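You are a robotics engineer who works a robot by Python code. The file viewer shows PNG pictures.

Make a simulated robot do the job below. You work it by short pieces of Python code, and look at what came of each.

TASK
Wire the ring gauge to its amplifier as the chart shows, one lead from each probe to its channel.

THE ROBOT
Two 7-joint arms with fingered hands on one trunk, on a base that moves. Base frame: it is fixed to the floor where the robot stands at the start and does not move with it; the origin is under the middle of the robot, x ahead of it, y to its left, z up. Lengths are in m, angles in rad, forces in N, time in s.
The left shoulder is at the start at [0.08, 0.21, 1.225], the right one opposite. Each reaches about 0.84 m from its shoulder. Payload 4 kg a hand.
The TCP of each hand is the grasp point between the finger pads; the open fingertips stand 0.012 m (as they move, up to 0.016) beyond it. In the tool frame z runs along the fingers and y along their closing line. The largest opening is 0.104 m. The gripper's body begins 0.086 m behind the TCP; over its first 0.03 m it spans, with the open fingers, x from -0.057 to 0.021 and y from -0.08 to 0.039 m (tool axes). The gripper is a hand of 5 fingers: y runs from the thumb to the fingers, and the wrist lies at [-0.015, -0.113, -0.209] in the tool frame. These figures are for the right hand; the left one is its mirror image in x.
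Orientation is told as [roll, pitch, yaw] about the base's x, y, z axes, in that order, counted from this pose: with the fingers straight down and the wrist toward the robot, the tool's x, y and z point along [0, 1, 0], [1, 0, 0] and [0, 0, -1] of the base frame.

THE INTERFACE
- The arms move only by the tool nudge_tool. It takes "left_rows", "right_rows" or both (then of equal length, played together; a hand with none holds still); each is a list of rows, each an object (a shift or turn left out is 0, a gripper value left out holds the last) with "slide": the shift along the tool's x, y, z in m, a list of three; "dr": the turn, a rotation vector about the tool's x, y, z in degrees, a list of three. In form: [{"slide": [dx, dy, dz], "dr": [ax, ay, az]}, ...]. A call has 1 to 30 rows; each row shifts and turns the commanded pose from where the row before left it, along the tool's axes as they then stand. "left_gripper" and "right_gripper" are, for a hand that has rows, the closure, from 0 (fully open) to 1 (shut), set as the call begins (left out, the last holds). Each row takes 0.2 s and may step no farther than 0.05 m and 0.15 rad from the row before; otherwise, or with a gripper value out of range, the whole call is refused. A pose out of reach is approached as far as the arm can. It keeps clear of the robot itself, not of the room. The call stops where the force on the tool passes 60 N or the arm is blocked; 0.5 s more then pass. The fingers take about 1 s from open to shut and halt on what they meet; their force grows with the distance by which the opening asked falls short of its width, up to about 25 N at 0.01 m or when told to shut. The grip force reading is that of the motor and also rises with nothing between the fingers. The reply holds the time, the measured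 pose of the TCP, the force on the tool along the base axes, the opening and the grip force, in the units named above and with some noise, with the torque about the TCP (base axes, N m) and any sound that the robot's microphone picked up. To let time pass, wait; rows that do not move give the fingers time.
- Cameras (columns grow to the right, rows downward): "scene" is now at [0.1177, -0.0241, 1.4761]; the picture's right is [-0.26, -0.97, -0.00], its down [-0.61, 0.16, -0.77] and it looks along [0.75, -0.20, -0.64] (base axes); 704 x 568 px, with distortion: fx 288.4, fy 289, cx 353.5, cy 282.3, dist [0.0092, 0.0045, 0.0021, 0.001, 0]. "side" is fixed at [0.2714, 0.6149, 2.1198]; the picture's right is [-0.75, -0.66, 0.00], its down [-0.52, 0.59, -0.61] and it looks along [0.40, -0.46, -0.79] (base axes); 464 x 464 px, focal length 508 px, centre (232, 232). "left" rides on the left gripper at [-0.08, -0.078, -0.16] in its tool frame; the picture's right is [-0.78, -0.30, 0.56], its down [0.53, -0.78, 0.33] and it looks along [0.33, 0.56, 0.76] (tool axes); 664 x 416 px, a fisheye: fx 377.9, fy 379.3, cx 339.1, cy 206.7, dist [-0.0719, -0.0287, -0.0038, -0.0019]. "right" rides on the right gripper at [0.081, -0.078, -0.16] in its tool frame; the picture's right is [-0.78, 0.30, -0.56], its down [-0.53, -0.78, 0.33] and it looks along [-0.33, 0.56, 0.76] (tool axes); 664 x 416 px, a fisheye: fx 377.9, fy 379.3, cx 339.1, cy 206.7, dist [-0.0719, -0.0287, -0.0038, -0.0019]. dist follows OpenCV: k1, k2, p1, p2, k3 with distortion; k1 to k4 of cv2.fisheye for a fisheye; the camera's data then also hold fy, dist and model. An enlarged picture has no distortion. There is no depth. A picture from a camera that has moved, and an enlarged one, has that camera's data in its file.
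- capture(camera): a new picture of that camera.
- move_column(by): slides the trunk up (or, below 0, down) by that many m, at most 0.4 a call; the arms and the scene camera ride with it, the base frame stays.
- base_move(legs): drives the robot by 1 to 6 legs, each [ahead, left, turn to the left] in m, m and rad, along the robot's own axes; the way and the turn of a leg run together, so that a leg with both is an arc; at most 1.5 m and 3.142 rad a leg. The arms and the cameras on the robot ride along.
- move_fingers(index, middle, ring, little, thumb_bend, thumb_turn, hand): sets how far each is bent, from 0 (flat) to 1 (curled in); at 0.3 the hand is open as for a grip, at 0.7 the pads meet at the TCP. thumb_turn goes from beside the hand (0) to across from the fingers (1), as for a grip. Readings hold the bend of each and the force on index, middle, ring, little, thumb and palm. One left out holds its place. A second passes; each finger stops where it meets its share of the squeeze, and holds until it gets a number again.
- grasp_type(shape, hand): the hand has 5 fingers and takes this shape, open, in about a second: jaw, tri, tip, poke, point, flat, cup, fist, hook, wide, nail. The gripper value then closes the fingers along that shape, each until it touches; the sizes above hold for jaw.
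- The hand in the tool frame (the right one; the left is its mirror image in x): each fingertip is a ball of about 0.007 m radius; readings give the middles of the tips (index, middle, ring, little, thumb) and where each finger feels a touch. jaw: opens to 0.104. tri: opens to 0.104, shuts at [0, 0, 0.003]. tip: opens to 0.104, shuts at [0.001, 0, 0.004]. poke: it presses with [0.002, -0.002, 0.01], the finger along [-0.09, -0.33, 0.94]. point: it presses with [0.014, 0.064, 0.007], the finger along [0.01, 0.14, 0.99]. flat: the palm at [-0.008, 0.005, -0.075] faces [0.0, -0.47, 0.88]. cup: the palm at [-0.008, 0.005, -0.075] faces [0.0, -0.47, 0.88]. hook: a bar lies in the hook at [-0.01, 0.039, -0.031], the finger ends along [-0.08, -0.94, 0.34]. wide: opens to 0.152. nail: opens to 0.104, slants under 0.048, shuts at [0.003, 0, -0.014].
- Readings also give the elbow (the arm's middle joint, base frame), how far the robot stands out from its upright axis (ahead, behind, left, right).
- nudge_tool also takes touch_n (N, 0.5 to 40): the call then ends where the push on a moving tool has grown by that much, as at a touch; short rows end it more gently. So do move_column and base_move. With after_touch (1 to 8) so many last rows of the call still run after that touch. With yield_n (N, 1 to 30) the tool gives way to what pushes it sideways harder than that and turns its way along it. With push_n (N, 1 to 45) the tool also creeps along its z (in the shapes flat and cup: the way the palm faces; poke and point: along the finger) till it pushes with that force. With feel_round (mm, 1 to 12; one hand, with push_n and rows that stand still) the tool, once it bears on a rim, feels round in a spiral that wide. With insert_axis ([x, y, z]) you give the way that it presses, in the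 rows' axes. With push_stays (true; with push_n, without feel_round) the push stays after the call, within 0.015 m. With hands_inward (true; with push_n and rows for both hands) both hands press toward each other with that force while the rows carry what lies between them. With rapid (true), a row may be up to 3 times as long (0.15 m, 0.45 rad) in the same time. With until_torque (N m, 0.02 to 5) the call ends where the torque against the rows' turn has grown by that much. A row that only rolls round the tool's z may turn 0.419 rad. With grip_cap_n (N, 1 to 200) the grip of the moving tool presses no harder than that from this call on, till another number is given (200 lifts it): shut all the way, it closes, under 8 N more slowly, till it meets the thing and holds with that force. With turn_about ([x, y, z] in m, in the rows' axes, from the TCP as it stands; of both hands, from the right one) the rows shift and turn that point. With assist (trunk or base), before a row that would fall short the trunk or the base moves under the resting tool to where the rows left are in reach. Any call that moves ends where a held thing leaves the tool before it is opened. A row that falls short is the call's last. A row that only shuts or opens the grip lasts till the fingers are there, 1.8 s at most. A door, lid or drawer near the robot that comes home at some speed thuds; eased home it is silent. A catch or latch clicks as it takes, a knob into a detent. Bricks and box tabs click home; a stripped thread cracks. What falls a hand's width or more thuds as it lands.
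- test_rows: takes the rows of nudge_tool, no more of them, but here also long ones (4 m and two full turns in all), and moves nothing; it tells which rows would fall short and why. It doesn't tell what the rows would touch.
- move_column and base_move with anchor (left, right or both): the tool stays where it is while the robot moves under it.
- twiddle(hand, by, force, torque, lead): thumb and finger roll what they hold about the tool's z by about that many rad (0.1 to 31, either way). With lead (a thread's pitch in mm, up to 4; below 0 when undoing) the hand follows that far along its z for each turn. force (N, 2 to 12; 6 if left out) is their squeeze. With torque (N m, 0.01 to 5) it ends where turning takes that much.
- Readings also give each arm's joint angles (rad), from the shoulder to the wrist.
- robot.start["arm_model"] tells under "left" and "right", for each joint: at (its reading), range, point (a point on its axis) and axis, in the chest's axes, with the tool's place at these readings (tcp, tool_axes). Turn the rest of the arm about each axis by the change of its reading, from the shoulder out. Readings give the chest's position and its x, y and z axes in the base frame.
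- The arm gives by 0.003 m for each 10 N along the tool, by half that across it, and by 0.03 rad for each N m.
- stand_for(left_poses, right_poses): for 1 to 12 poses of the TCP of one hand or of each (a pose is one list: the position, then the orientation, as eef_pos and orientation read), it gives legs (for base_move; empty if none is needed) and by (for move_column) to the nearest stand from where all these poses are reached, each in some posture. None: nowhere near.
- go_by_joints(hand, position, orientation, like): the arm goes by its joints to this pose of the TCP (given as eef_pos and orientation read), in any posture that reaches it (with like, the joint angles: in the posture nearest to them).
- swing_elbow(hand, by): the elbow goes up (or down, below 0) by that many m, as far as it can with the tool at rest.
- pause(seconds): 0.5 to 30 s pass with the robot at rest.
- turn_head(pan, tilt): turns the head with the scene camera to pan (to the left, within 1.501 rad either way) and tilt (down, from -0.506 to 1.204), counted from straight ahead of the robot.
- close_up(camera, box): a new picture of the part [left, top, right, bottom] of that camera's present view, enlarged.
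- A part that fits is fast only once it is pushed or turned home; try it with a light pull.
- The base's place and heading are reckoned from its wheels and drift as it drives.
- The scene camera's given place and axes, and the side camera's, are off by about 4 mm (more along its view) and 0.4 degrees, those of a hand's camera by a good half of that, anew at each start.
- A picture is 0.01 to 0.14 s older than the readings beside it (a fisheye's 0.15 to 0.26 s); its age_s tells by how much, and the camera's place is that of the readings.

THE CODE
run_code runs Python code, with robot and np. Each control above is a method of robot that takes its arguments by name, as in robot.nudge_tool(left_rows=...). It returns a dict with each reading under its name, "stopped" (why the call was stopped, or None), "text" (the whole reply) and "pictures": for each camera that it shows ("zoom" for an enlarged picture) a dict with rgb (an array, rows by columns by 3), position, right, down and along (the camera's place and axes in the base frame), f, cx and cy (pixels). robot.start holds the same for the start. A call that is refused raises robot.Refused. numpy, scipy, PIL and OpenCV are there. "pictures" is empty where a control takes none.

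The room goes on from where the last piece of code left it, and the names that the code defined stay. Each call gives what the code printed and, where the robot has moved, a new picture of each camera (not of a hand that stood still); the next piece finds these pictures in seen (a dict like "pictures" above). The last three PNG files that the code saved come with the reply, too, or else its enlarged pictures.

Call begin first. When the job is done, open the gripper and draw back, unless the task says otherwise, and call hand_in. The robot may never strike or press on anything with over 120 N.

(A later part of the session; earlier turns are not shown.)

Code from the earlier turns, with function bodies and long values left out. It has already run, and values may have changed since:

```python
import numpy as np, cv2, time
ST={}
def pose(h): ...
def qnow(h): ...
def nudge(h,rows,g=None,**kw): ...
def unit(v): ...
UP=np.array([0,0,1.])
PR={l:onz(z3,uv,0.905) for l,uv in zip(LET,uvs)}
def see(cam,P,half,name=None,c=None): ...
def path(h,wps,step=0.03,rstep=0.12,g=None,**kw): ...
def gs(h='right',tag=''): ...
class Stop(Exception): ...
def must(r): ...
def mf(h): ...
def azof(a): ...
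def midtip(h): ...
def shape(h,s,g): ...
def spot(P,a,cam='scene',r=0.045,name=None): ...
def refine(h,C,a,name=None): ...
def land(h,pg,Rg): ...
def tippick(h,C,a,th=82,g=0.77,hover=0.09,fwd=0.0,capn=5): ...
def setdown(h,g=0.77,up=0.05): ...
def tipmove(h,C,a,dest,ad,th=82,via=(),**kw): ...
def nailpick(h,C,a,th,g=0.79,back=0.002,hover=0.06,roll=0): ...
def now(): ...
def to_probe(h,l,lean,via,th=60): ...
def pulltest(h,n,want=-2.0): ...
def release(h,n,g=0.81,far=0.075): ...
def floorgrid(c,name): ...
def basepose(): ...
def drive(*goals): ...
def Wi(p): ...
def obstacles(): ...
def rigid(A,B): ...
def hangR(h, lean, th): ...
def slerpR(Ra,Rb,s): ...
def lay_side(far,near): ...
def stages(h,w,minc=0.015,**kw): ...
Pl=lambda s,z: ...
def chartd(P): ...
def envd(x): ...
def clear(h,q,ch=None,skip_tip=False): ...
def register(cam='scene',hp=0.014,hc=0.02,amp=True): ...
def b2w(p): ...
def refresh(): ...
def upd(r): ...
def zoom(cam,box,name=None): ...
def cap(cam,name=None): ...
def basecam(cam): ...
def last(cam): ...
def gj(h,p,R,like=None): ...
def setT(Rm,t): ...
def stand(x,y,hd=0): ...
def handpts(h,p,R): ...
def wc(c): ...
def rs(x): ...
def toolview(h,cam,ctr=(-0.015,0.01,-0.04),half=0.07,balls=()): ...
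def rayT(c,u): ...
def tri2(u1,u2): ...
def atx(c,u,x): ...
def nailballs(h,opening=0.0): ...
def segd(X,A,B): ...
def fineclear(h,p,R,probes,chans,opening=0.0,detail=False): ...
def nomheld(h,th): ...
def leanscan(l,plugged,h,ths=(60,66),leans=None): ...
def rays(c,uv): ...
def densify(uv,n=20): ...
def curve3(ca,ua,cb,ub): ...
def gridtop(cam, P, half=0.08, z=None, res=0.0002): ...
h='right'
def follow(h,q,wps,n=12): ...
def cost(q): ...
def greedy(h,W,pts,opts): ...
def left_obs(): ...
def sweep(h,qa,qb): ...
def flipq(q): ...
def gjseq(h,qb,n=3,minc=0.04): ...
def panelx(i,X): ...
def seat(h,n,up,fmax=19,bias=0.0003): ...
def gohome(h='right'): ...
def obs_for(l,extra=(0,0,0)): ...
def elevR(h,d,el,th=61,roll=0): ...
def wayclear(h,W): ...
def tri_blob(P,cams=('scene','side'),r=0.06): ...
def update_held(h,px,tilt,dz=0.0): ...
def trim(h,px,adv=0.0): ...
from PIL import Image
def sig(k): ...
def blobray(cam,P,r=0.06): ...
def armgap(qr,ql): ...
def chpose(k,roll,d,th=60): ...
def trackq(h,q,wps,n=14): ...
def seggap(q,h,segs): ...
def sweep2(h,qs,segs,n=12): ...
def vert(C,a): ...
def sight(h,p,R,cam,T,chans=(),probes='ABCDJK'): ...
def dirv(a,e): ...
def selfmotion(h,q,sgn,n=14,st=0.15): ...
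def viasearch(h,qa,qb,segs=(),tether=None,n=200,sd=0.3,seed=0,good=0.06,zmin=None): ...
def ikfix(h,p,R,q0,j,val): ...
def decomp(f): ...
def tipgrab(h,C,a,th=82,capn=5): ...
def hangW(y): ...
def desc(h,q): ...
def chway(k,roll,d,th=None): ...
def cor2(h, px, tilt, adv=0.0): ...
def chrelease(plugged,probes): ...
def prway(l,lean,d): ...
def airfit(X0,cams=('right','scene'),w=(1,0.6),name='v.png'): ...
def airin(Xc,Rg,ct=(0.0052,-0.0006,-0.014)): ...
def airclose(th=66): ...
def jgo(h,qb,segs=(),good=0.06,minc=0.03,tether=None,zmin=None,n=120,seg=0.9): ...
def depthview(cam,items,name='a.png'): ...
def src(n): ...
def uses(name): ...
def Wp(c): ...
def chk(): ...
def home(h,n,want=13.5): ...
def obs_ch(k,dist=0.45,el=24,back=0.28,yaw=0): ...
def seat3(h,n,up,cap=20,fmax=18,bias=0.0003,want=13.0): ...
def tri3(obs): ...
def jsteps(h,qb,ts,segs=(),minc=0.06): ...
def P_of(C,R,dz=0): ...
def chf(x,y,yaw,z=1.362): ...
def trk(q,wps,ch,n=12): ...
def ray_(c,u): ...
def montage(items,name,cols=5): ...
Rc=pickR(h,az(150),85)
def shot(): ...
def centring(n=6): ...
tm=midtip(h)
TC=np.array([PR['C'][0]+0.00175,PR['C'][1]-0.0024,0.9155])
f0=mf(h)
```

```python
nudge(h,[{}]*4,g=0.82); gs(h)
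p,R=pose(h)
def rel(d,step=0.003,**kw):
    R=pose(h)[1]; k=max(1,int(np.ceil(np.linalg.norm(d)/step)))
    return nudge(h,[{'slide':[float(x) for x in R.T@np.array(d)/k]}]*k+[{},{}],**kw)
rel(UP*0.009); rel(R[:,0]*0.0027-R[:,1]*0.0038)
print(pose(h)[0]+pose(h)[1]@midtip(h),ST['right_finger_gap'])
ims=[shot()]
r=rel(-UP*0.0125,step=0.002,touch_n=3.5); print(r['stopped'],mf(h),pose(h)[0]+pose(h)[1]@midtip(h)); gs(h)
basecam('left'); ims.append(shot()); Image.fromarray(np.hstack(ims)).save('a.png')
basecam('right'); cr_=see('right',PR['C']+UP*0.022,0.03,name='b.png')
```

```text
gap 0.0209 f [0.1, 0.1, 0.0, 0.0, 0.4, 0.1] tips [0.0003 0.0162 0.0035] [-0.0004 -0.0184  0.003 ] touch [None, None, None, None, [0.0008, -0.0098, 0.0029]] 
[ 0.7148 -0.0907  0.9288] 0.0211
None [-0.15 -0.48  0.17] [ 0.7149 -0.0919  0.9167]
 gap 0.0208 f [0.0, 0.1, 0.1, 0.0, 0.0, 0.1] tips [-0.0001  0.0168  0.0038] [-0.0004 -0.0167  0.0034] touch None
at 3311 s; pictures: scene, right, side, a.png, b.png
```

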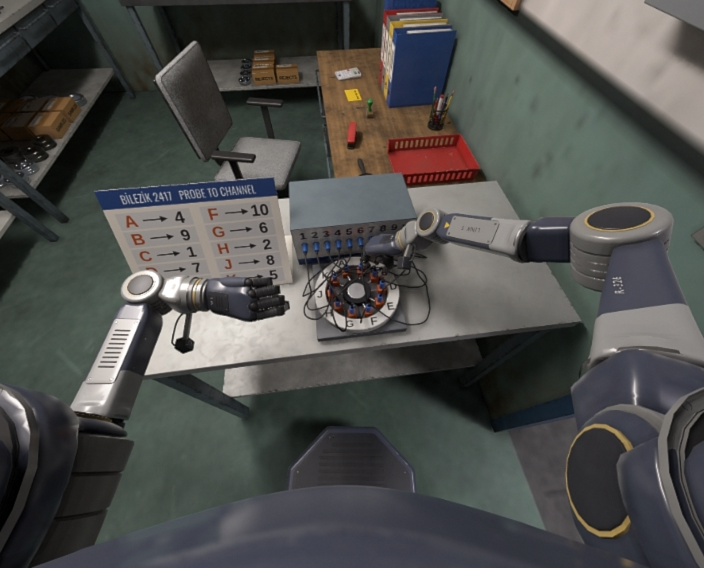

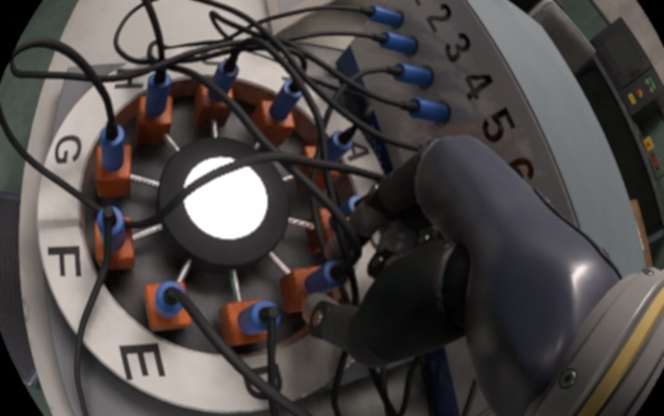

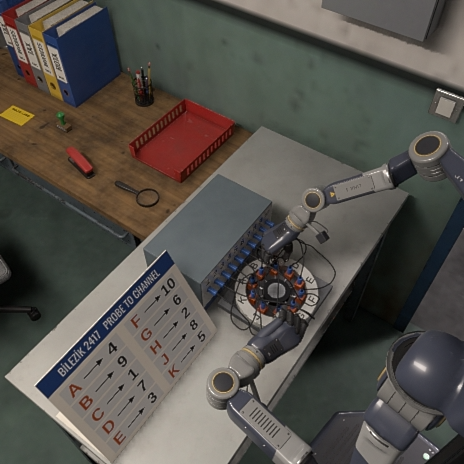

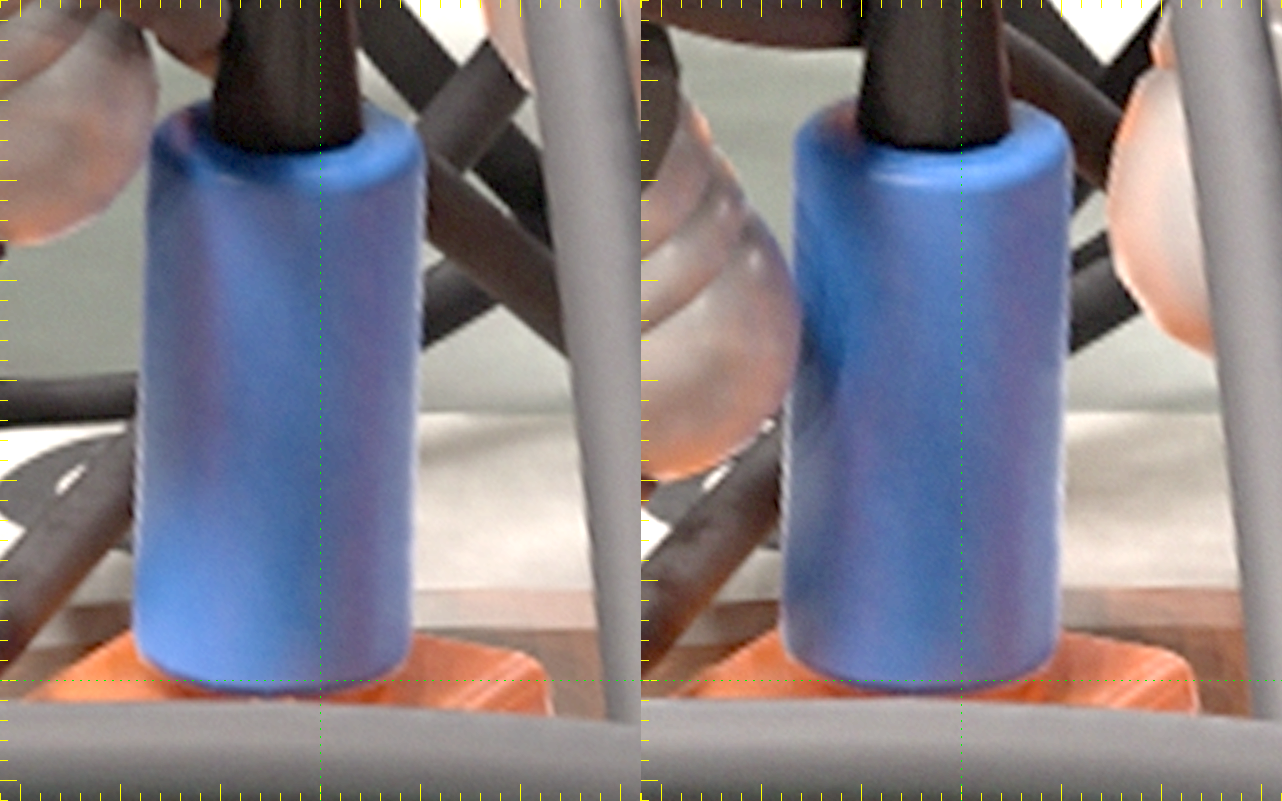

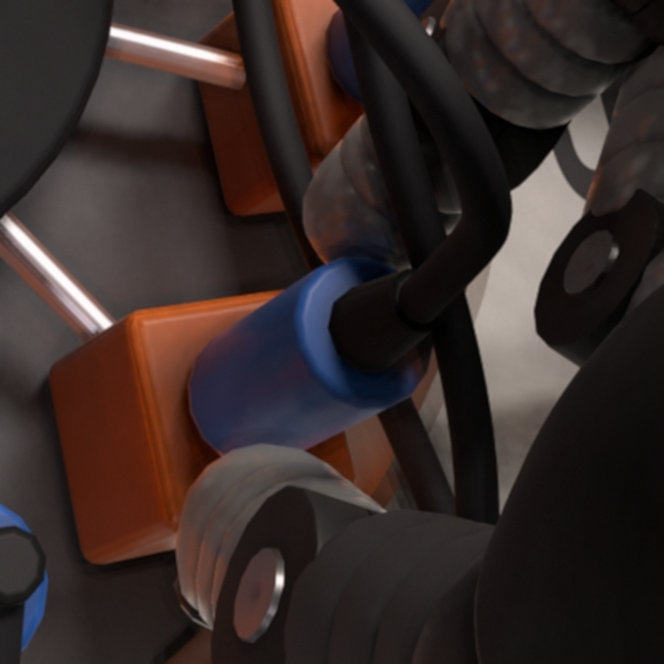

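```python
f0=mf(h); print('baseline',f0)
nudge(h,[{}]*4,g=1.0,grip_cap_n=4); gs(h,'shut'); print(mf(h))
m=centring(8)
basecam('left'); Image.fromarray(shot()).save('a.png')
basecam('right'); cr_=see('right',PR['C']+UP*0.022,0.03,name='b.png')
```

```text
baseline [-0.15 -0.48  0.17]
shut gap 0.0099 f [4.4, 0.1, 0.0, 0.0, 4.1, 0.0] tips [0.0015 0.0137 0.0037] [ 0.0002 -0.0097  0.0031] touch [[-0.0003, 0.0099, 0.0039], None, None, None, [-0.0002, -0.0041, 0.0027]] 
[ 0.34 -0.01  0.36]
index x 1.5 touch off -1.2 | thumb x 0.2 touch off -0.0 (n=8)
at 3315 s; pictures: scene, right, side, a.png, b.png
```

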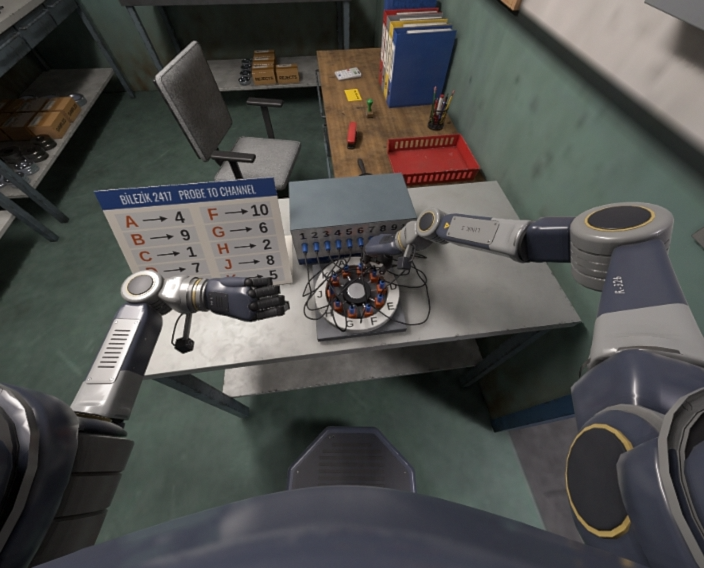

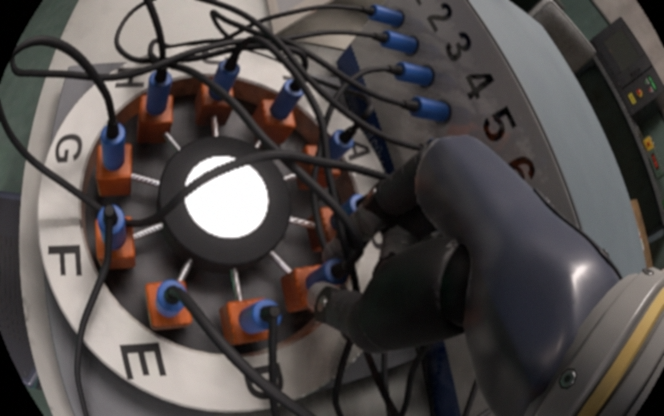

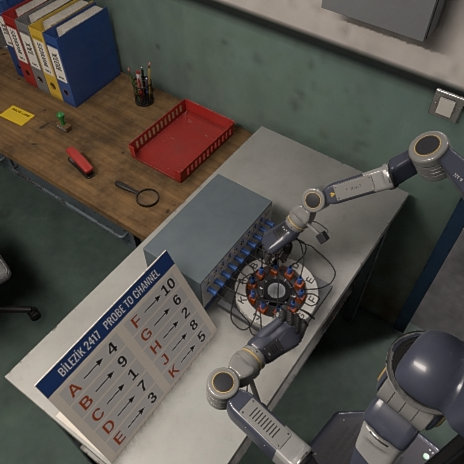

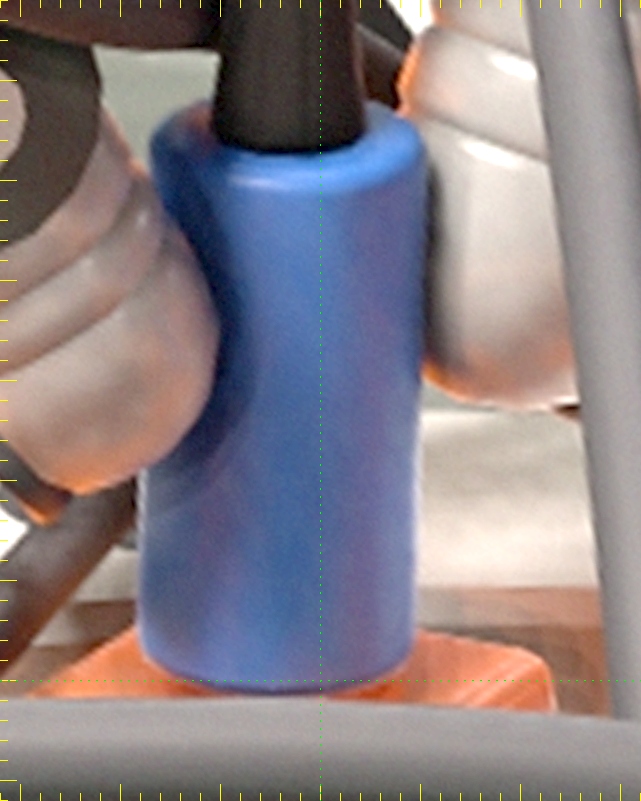

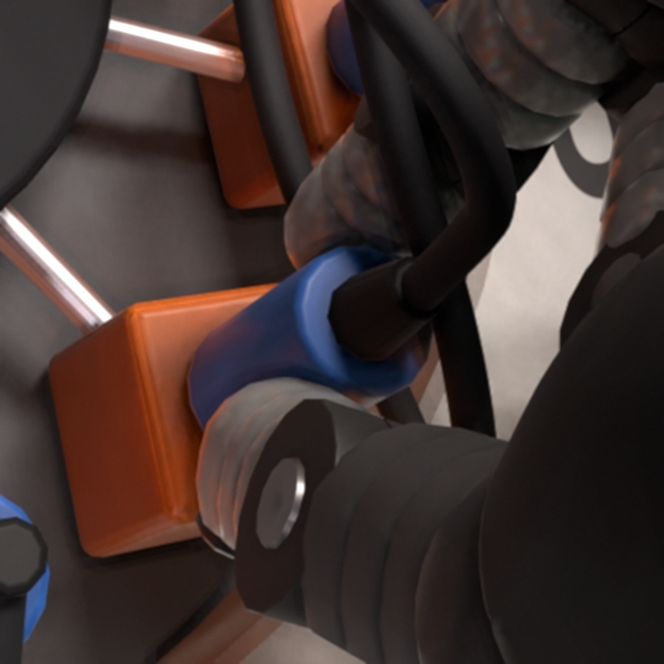

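```python
nudge(h,[{}]*2,g=1.0,grip_cap_n=10); gs(h); f0=mf(h); print(f0)
p0=pose(h)[0]; ims=[shot()]
for i in range(7):
    r=nudge(h,[{'slide':[float(x) for x in pose(h)[1].T@(UP*0.001)]},{},{}])
    f=mf(h); T=np.array(ST['right_fingertips']); print('up %.1f Fz %.1f'%((pose(h)[0]-p0)[2]*1e3,f[2]),'tips x',T[0][0],T[4][0],ST['right_finger forces'][0],r.get('heard') or '')
    if f[2]<-3.8 or abs(T[4][0])>0.003: break
ims.append(shot()); Image.fromarray(np.hstack(ims)).save('a.png')
```

```text
gap 0.0085 f [9.0, 0.0, 0.0, 0.0, 8.8, 0.1] tips [0.0015 0.0137 0.0037] [ 0.0002 -0.0097  0.0031] touch [[0.0011, 0.0087, 0.0035], None, None, None, [-0.0004, -0.0034, 0.0037]] 
[ 0.77 -0.24 -0.13]
up -0.3 Fz -2.0 tips x 0.0015 0.0002 9.0 
up 0.1 Fz -4.0 tips x 0.0015 0.0002 8.5
at 3318 s; pictures: scene, side, a.png
```

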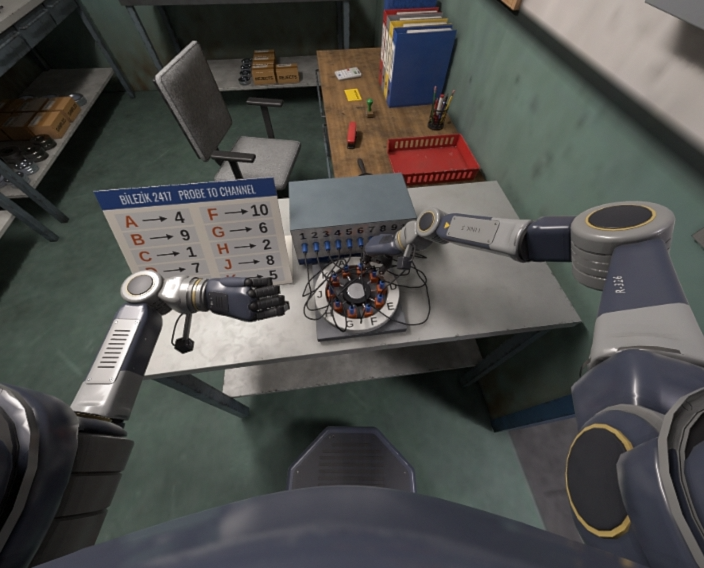

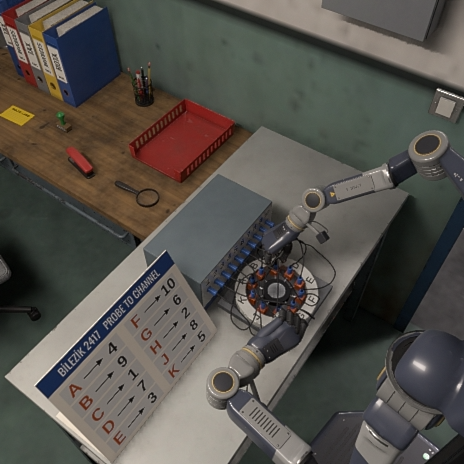

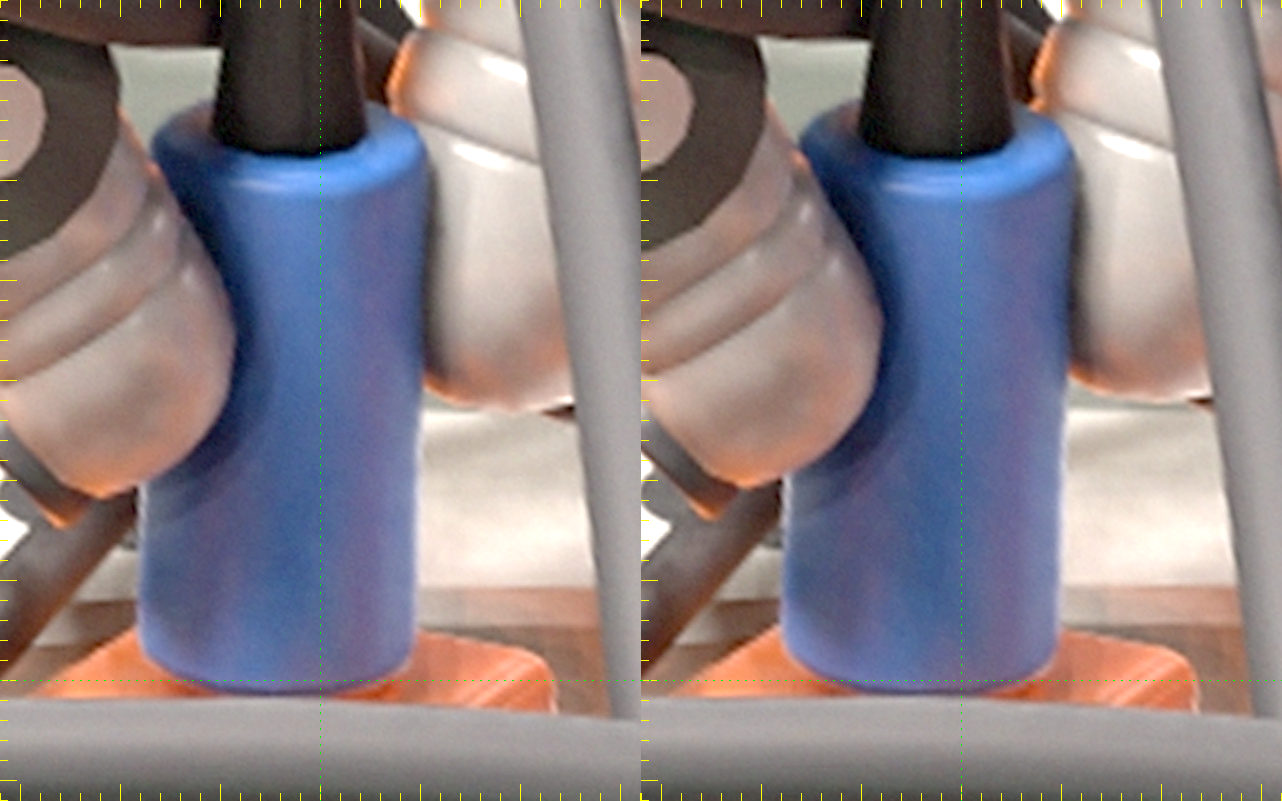

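```python
def stepz(d):
    r=nudge(h,[{'slide':[float(x) for x in pose(h)[1].T@(UP*d)]},{},{}])
    f=mf(h); T=np.array(ST['right_fingertips']); print('z %.1f Fz %.1f side %.1f'%((pose(h)[0]-p0)[2]*1e3,f[2],np.linalg.norm(f[:2])),'tips x',T[0][0],T[4][0],ST['right_finger forces'][0],r.get('heard') or '')
    return f,T,r
stepz(-0.002); nudge(h,[{}],g=1.0,grip_cap_n=18)
for i in range(10):
    f,T,r=stepz(-0.002 if i<4 else -0.0015)
    if f[2]>15.5 or abs(T[4][0])>0.0035 or abs(T[0][0])>0.005: break
ims=[shot()]
for i in range(6):
    f,T,r=stepz(min(0.004,max(0.001,(f[2]-1.5)/2000)))
    if f[2]<2.5: break
nudge(h,[{}]*3,g=0.82); gs(h); print(mf(h))
robot.pause(seconds=1); basecam('left'); ims.append(shot()); Image.fromarray(np.hstack(ims)).save('a.png')
basecam('right'); cr_=see('right',PR['C']+UP*0.022,0.04,name='b.png')
```

```text
z -0.4 Fz 0.3 side 1.7 tips x 0.0015 0.0002 8.8 
z -0.4 Fz 2.6 side 1.0 tips x 0.0026 -0.0033 15.3 
z -0.9 Fz 5.5 side 1.6 tips x 0.0032 -0.0033 18.3 
z -2.5 Fz 8.2 side 1.5 tips x 0.0032 -0.0054 18.6 
z -2.0 Fz 2.0 side 0.9 tips x 0.0015 -0.0048 13.8 
 gap 0.0203 f [0.0, 0.0, 0.0, 0.0, 0.0, 0.0] tips [-0.0008  0.0174  0.004 ] [ 0.0001 -0.0172  0.0023] touch None 
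[-2.34  1.05  0.98]
at 3326 s; pictures: scene, right, side, a.png, b.png
```

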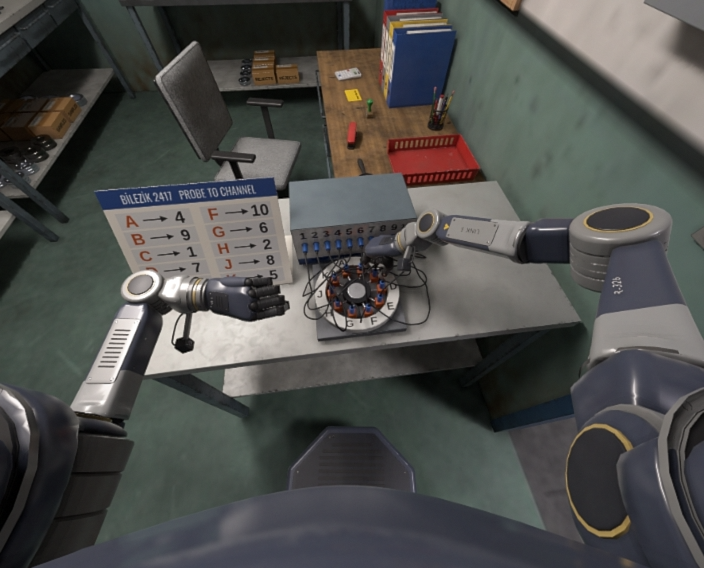

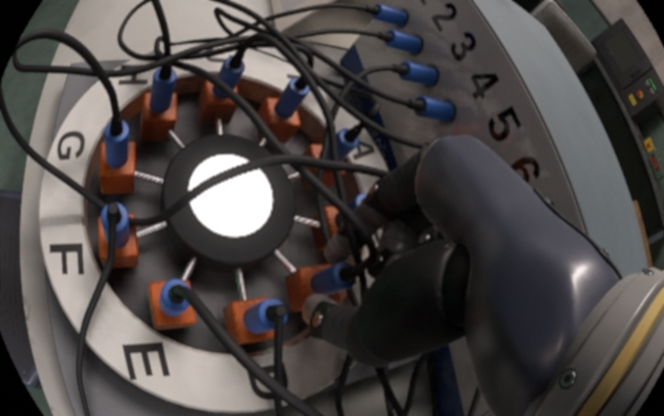

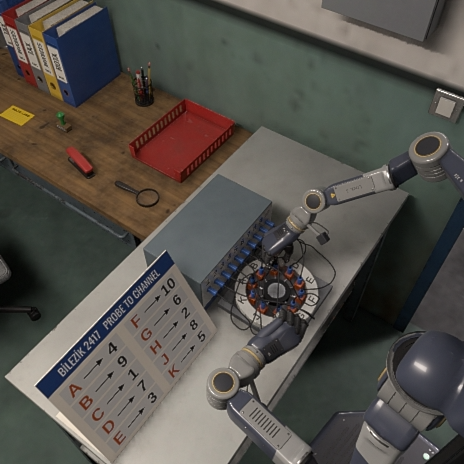

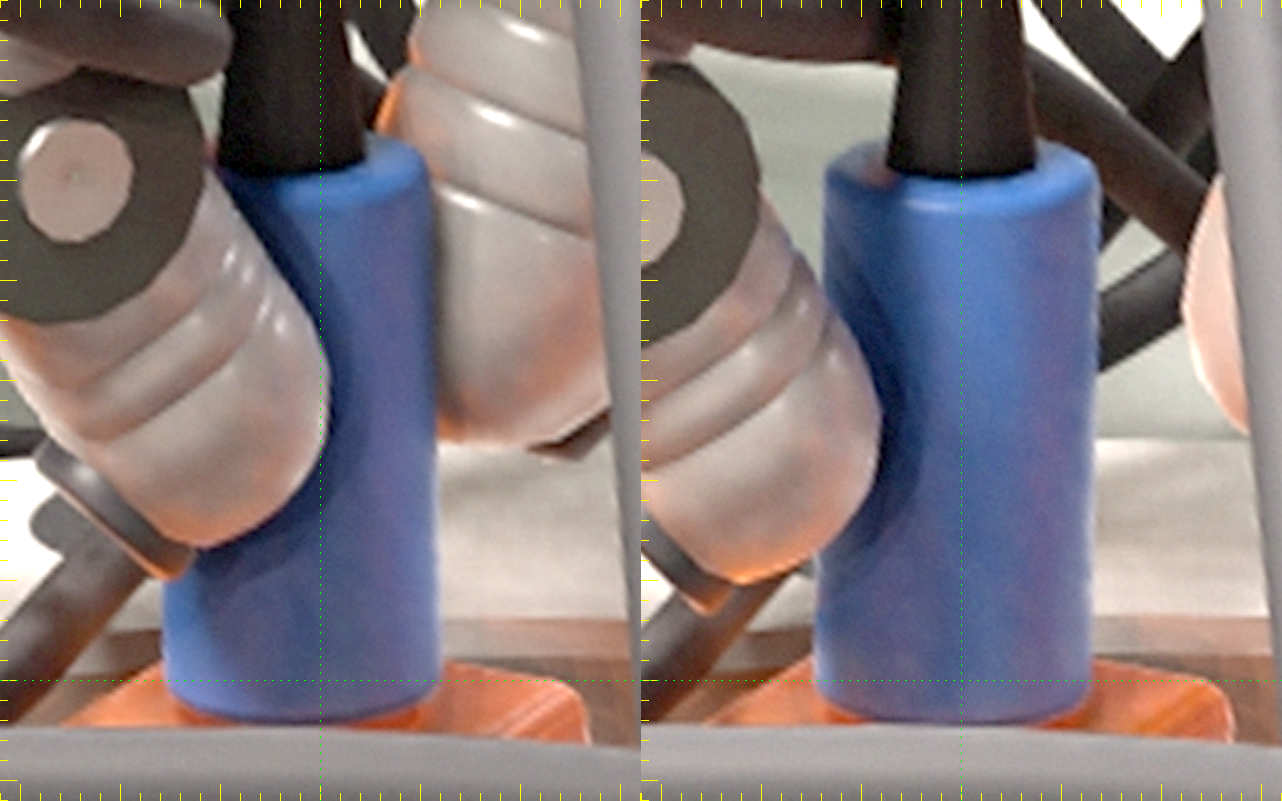

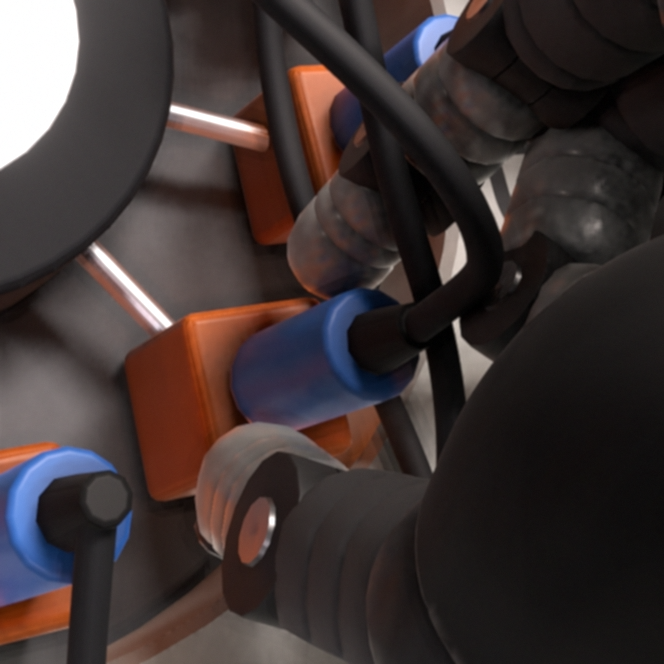

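```python
for c in ['left','scene','side']: basecam(c)
c=see('left',np.array([0.76,-0.10,0.98]),0.08,name='a.png')
c=see('side',np.array([0.76,-0.10,0.98]),0.08,name='b.png')
c=see('scene',np.array([0.74,-0.11,0.97]),0.09,name='c.png')
upd(robot.pause(seconds=0.5)); print(mf(h),ST['right_moment'],pose(h)[0]+pose(h)[1]@midtip(h),qnow(h))
print(fineclear(h,*pose(h),'ABDEFGHJK',range(1,11),0.02,detail=True))
```

```text
[-2.17  0.21  0.23] [0.02, -0.07, 0.01] [ 0.7142 -0.0909  0.9134] [ 0.396  1.319 -2.112  0.962 -0.745  0.539  2.135]
[(-0.0002, 'B', 0), (0.015, 'D', 4), (0.0165, 7, 3), (0.017, 8, 3)]
at 3326 s; pictures: scene, side, a.png, b.png, c.png
```

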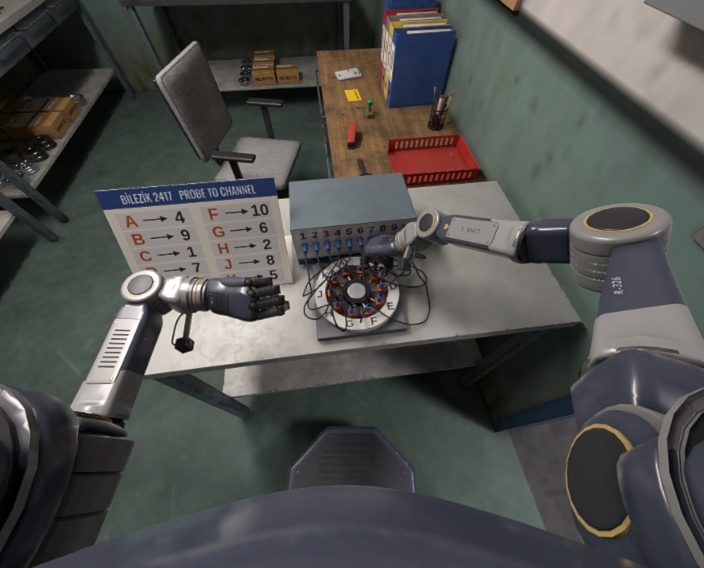

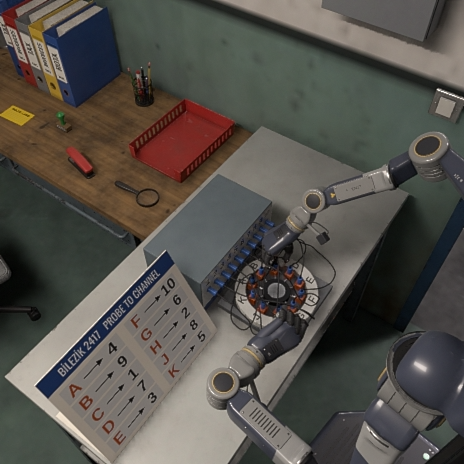

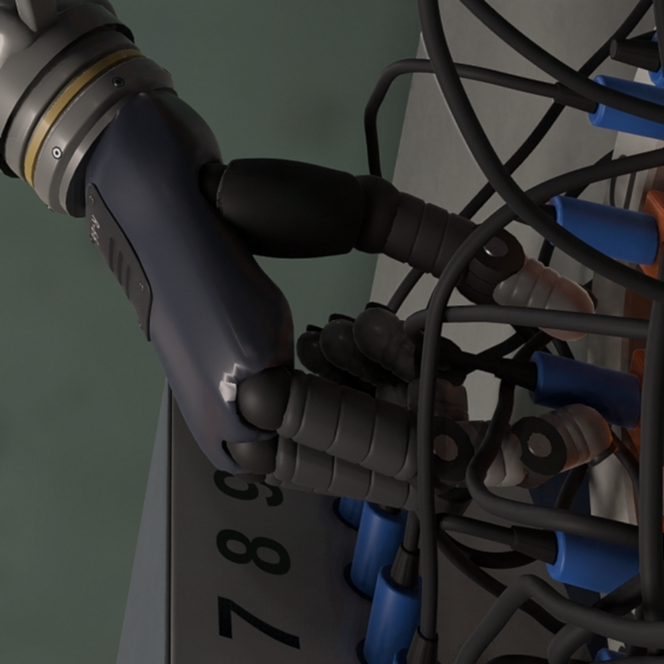

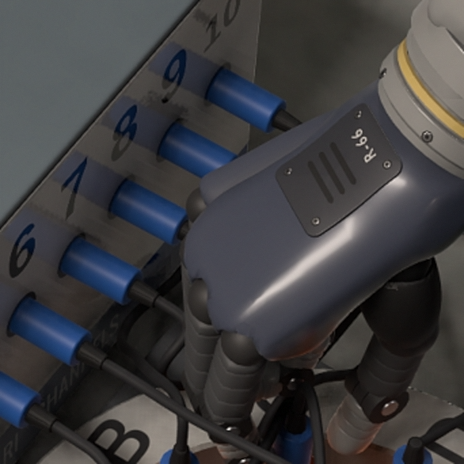

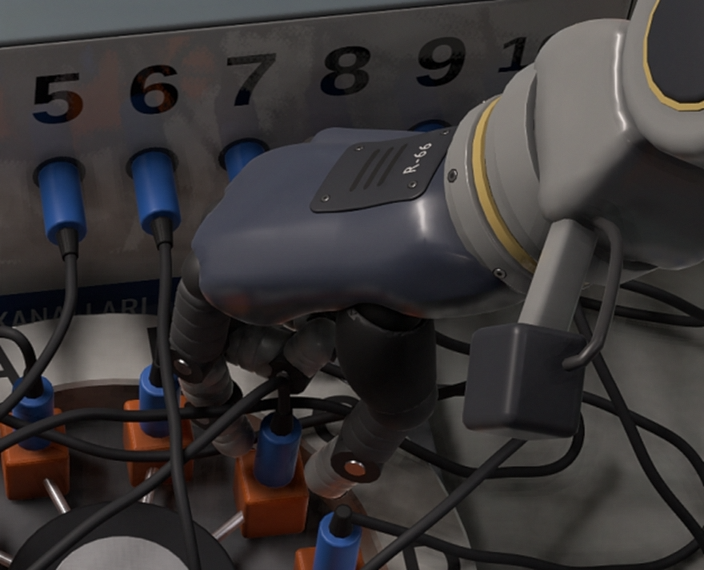

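```python
rel(UP*0.006); robot.pause(seconds=0.5); print(mf(h),pose(h)[0]+pose(h)[1]@midtip(h))
def turnz(deg):
    R=pose(h)[1]; k=max(1,int(np.ceil(abs(deg)/3)))
    return nudge(h,[{'dr':[float(x) for x in R.T@UP*deg/k]}]*k+[{},{}],turn_about=[float(x) for x in midtip(h)])
turnz(16); robot.pause(seconds=0.5); print(mf(h),pose(h)[0]+pose(h)[1]@midtip(h),azof(pose(h)[1][:,0]))
print(fineclear(h,*pose(h),'ABDEFGHJK',range(1,11),0.02,detail=True))
f0=mf(h)
nudge(h,[{}]*4,g=1.0,grip_cap_n=4); gs(h,'shut'); print(mf(h))
m=centring(8)
basecam('left'); Image.fromarray(shot()).save('a.png')
basecam('right'); cr_=see('right',PR['C']+UP*0.022,0.035,name='b.png')
```

```text
[-1.69  0.15 -0.21] [ 0.7135 -0.0912  0.9197]
[ 0.43 -0.14  0.15] [ 0.7134 -0.0911  0.9196] 165.70563269183071
[(0.0099, 'B', 0), (0.0143, 7, 3), (0.0225, 'D', 4), (0.0269, 8, 3)]
shut gap 0.0036 f [5.4, 0.0, 0.1, 0.1, 4.7, 0.0] tips [0.0007 0.0098 0.0053] [-0.001  -0.0131  0.0027] touch [[-0.0003, 0.006, 0.006], None, None, None, [-0.0025, -0.0075, 0.0026]] 
[-0.1   0.96  0.48]
index x 0.3 touch off -0.2 | thumb x -1.0 touch off -0.2 (n=8)
at 3334 s; pictures: scene, right, side, a.png, b.png
```

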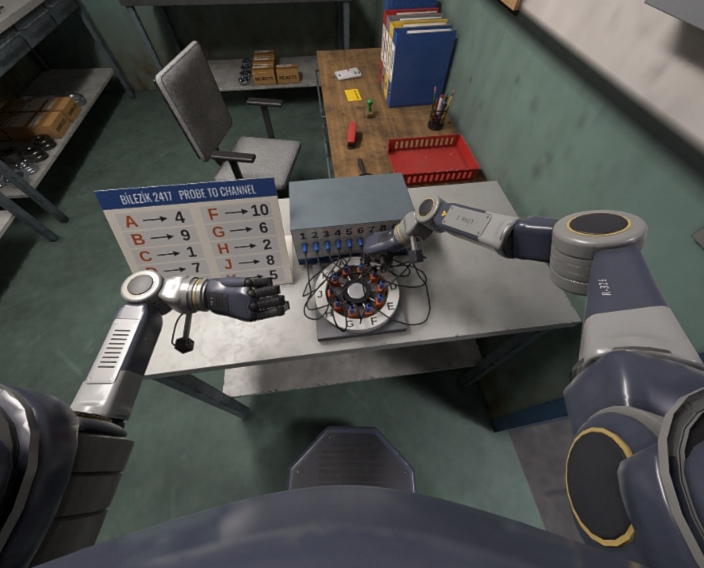

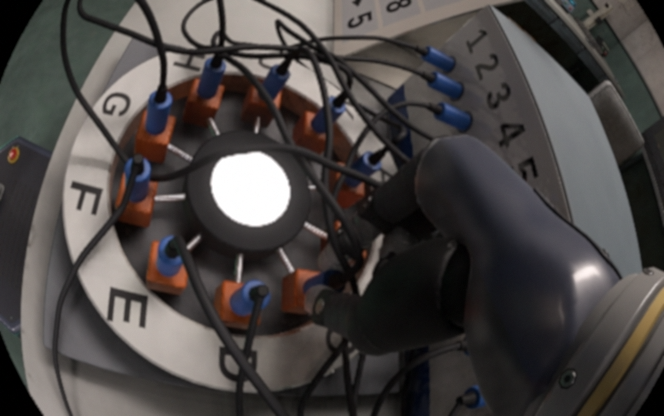

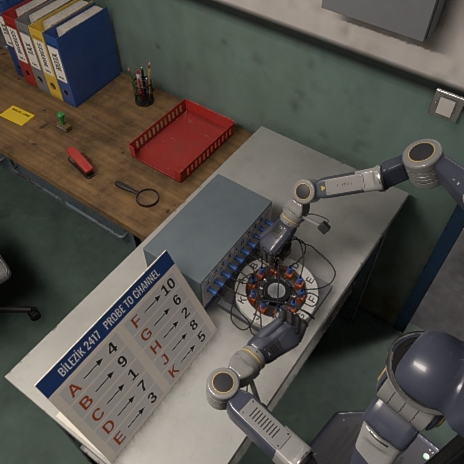

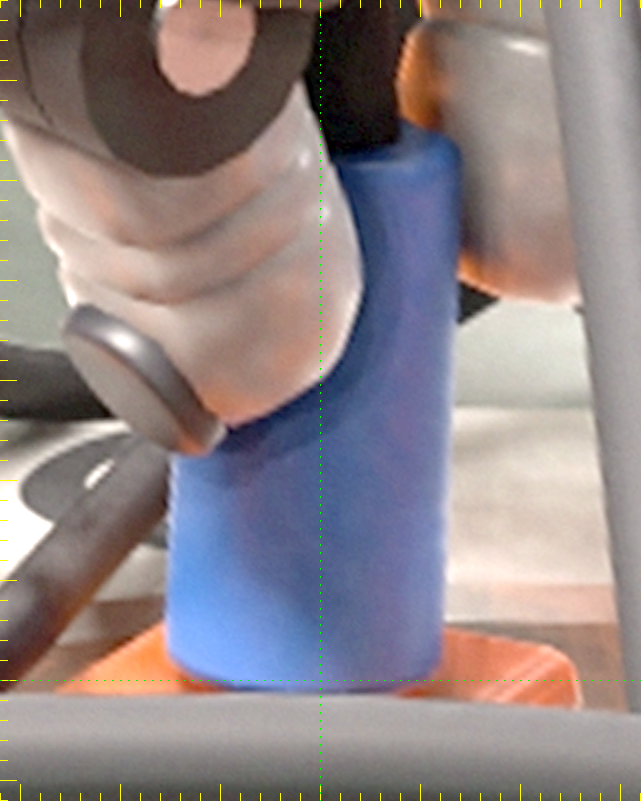

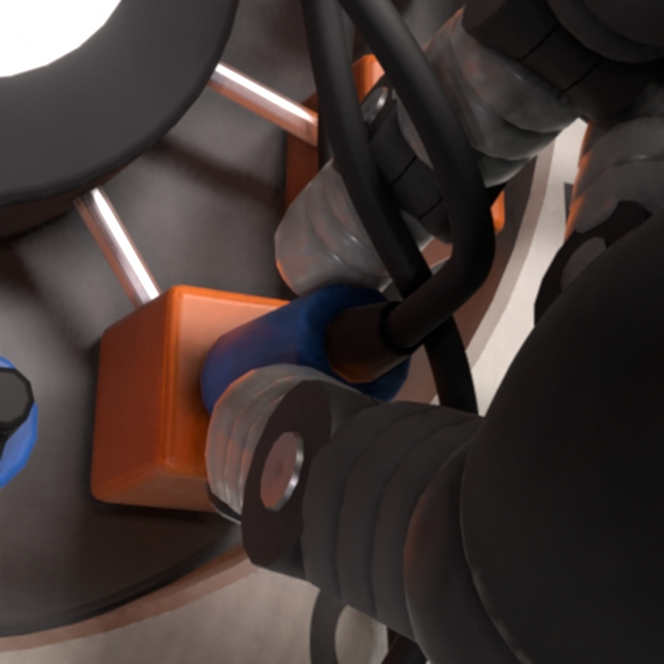

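```python
def stepc(d,gain=0.5):
    T=np.array(ST['right_fingertips']); tc=ST.get('right_touch'); e=0.0
    if tc and tc[0] is not None and tc[4] is not None: e=(tc[0][0]-T[0][0])+(tc[4][0]-T[4][0])
    R=pose(h)[1]; dx=float(np.clip(gain*e,-0.0006,0.0006)); xh=unit(np.array([R[0,0],R[1,0],0]))
    r=nudge(h,[{'slide':[float(x) for x in R.T@(UP*d+xh*dx)]},{},{}])
    f=mf(h); T=np.array(ST['right_fingertips']); print('z %.1f Fz %.1f side %.1f e %.1f'%((pose(h)[0]-p0)[2]*1e3,f[2],np.linalg.norm(f[:2]),e*1e3),'tips x',T[0][0],T[4][0],ST['right_finger forces'][0],r.get('heard') or '')
    return f,T,r
p0=pose(h)[0]
nudge(h,[{}],g=1.0,grip_cap_n=15)
for i in range(12):
    f,T,r=stepc(-0.002 if i<4 else -0.0015)
    if f[2]>15.5 or abs(T[4][0])>0.0045 or abs(T[0][0])>0.005 or (p0-pose(h)[0])[2]>0.008: break
ims=[shot()]
for i in range(6):
    f,T,r=stepc(min(0.005,max(0.001,(f[2]-1.5)/1800)),0)
    if f[2]<2.5: break
nudge(h,[{}]*3,g=0.82); gs(h); print(mf(h))
robot.pause(seconds=1); basecam('left'); ims.append(shot()); Image.fromarray(np.hstack(ims)).save('a.png')
basecam('right'); cr_=see('right',PR['C']+UP*0.022,0.04,name='b.png')
```

```text
z -1.1 Fz 3.3 side 2.0 e -3.5 tips x 0.0009 -0.0003 16.6 
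z -1.5 Fz 6.8 side 2.0 e -2.5 tips x 0.0009 -0.0003 17.1 
z -1.9 Fz 9.1 side 3.0 e -3.2 tips x 0.0009 -0.0003 18.1 
z -2.4 Fz 12.6 side 3.7 e -1.0 tips x 0.0009 0.0013 18.6 
z -2.5 Fz 15.2 side 4.6 e -3.9 tips x 0.0009 0.0013 19.3 
z -2.9 Fz 16.8 side 5.7 e -4.4 tips x 0.0009 0.0013 20.1 
z -2.3 Fz 10.6 side 5.1 e -2.9 tips x 0.0009 0.0013 18.4 
z -2.3 Fz 1.0 side 4.9 e -2.6 tips x 0.0009 0.0013 17.4 
 gap 0.0213 f [0.0, 0.0, 0.0, 0.0, 0.0, 0.0] tips [0.     0.017  0.0042] [-0.0005 -0.0184  0.0026] touch None 
[-0.69  0.79  0.63]
at 3344 s; pictures: scene, right, side, a.png, b.png
```

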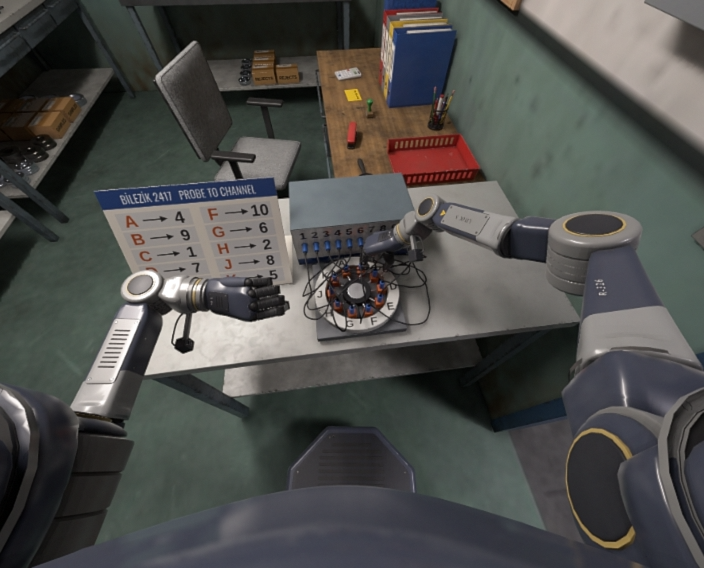

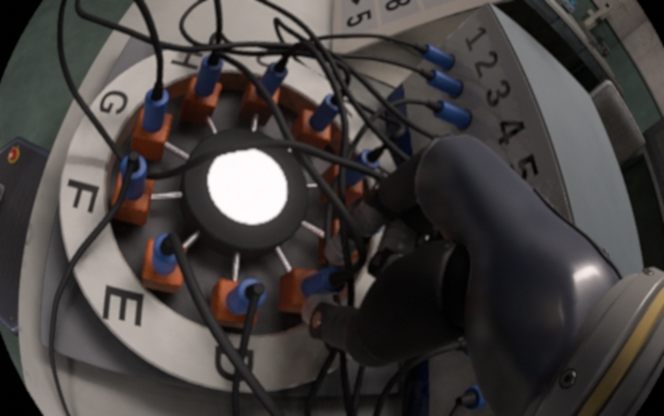

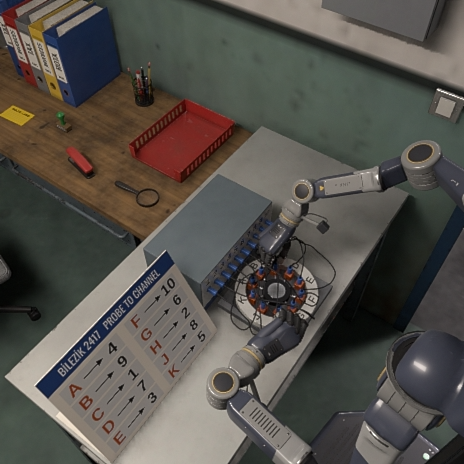

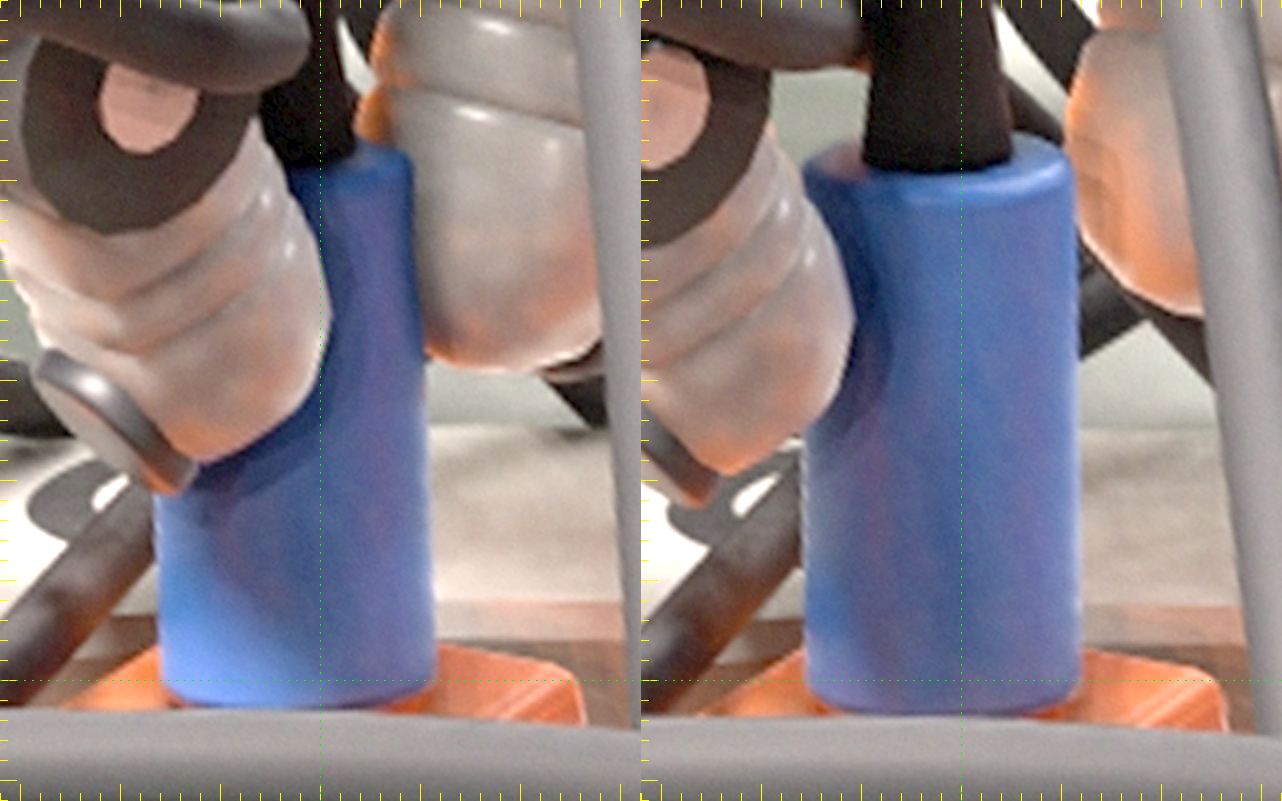

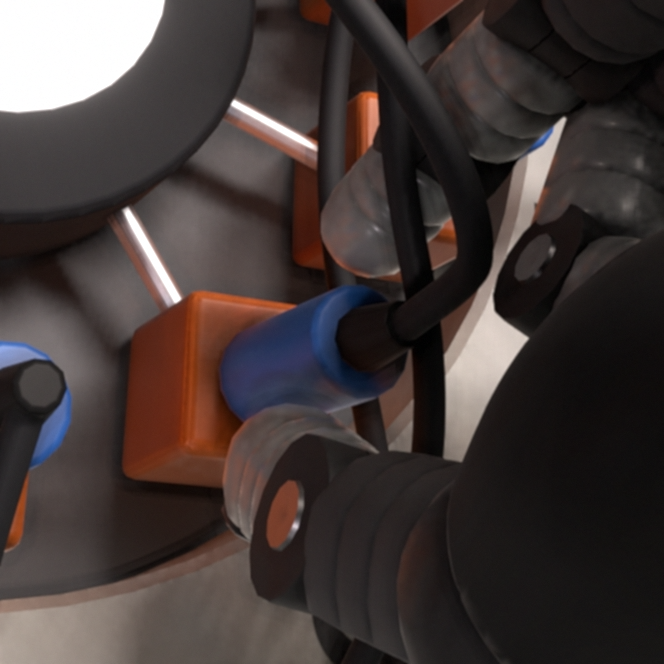

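```python
R=pose(h)[1]; rel(R[:,0]*0.0012+UP*0.001)
robot.pause(seconds=0.5); f0=mf(h); print('base',f0)
nudge(h,[{}]*4,g=1.0,grip_cap_n=4); gs(h,'shut'); print(mf(h))
m=centring(8)
```

```text
base [ 0.09 -0.66  0.28]
shut gap 0.01 f [4.4, 0.0, 0.0, 0.0, 3.8, 0.0] tips [0.0012 0.0109 0.0037] [-0.0001 -0.0132  0.0031] touch [[0.0, 0.0067, 0.0043], None, None, None, [0.0002, -0.0072, 0.0038]] 
[-0.14  0.33  0.13]
index x 1.2 touch off -1.2 | thumb x -0.1 touch off 0.0 (n=8)
at 3349 s; pictures: scene, right, side
```

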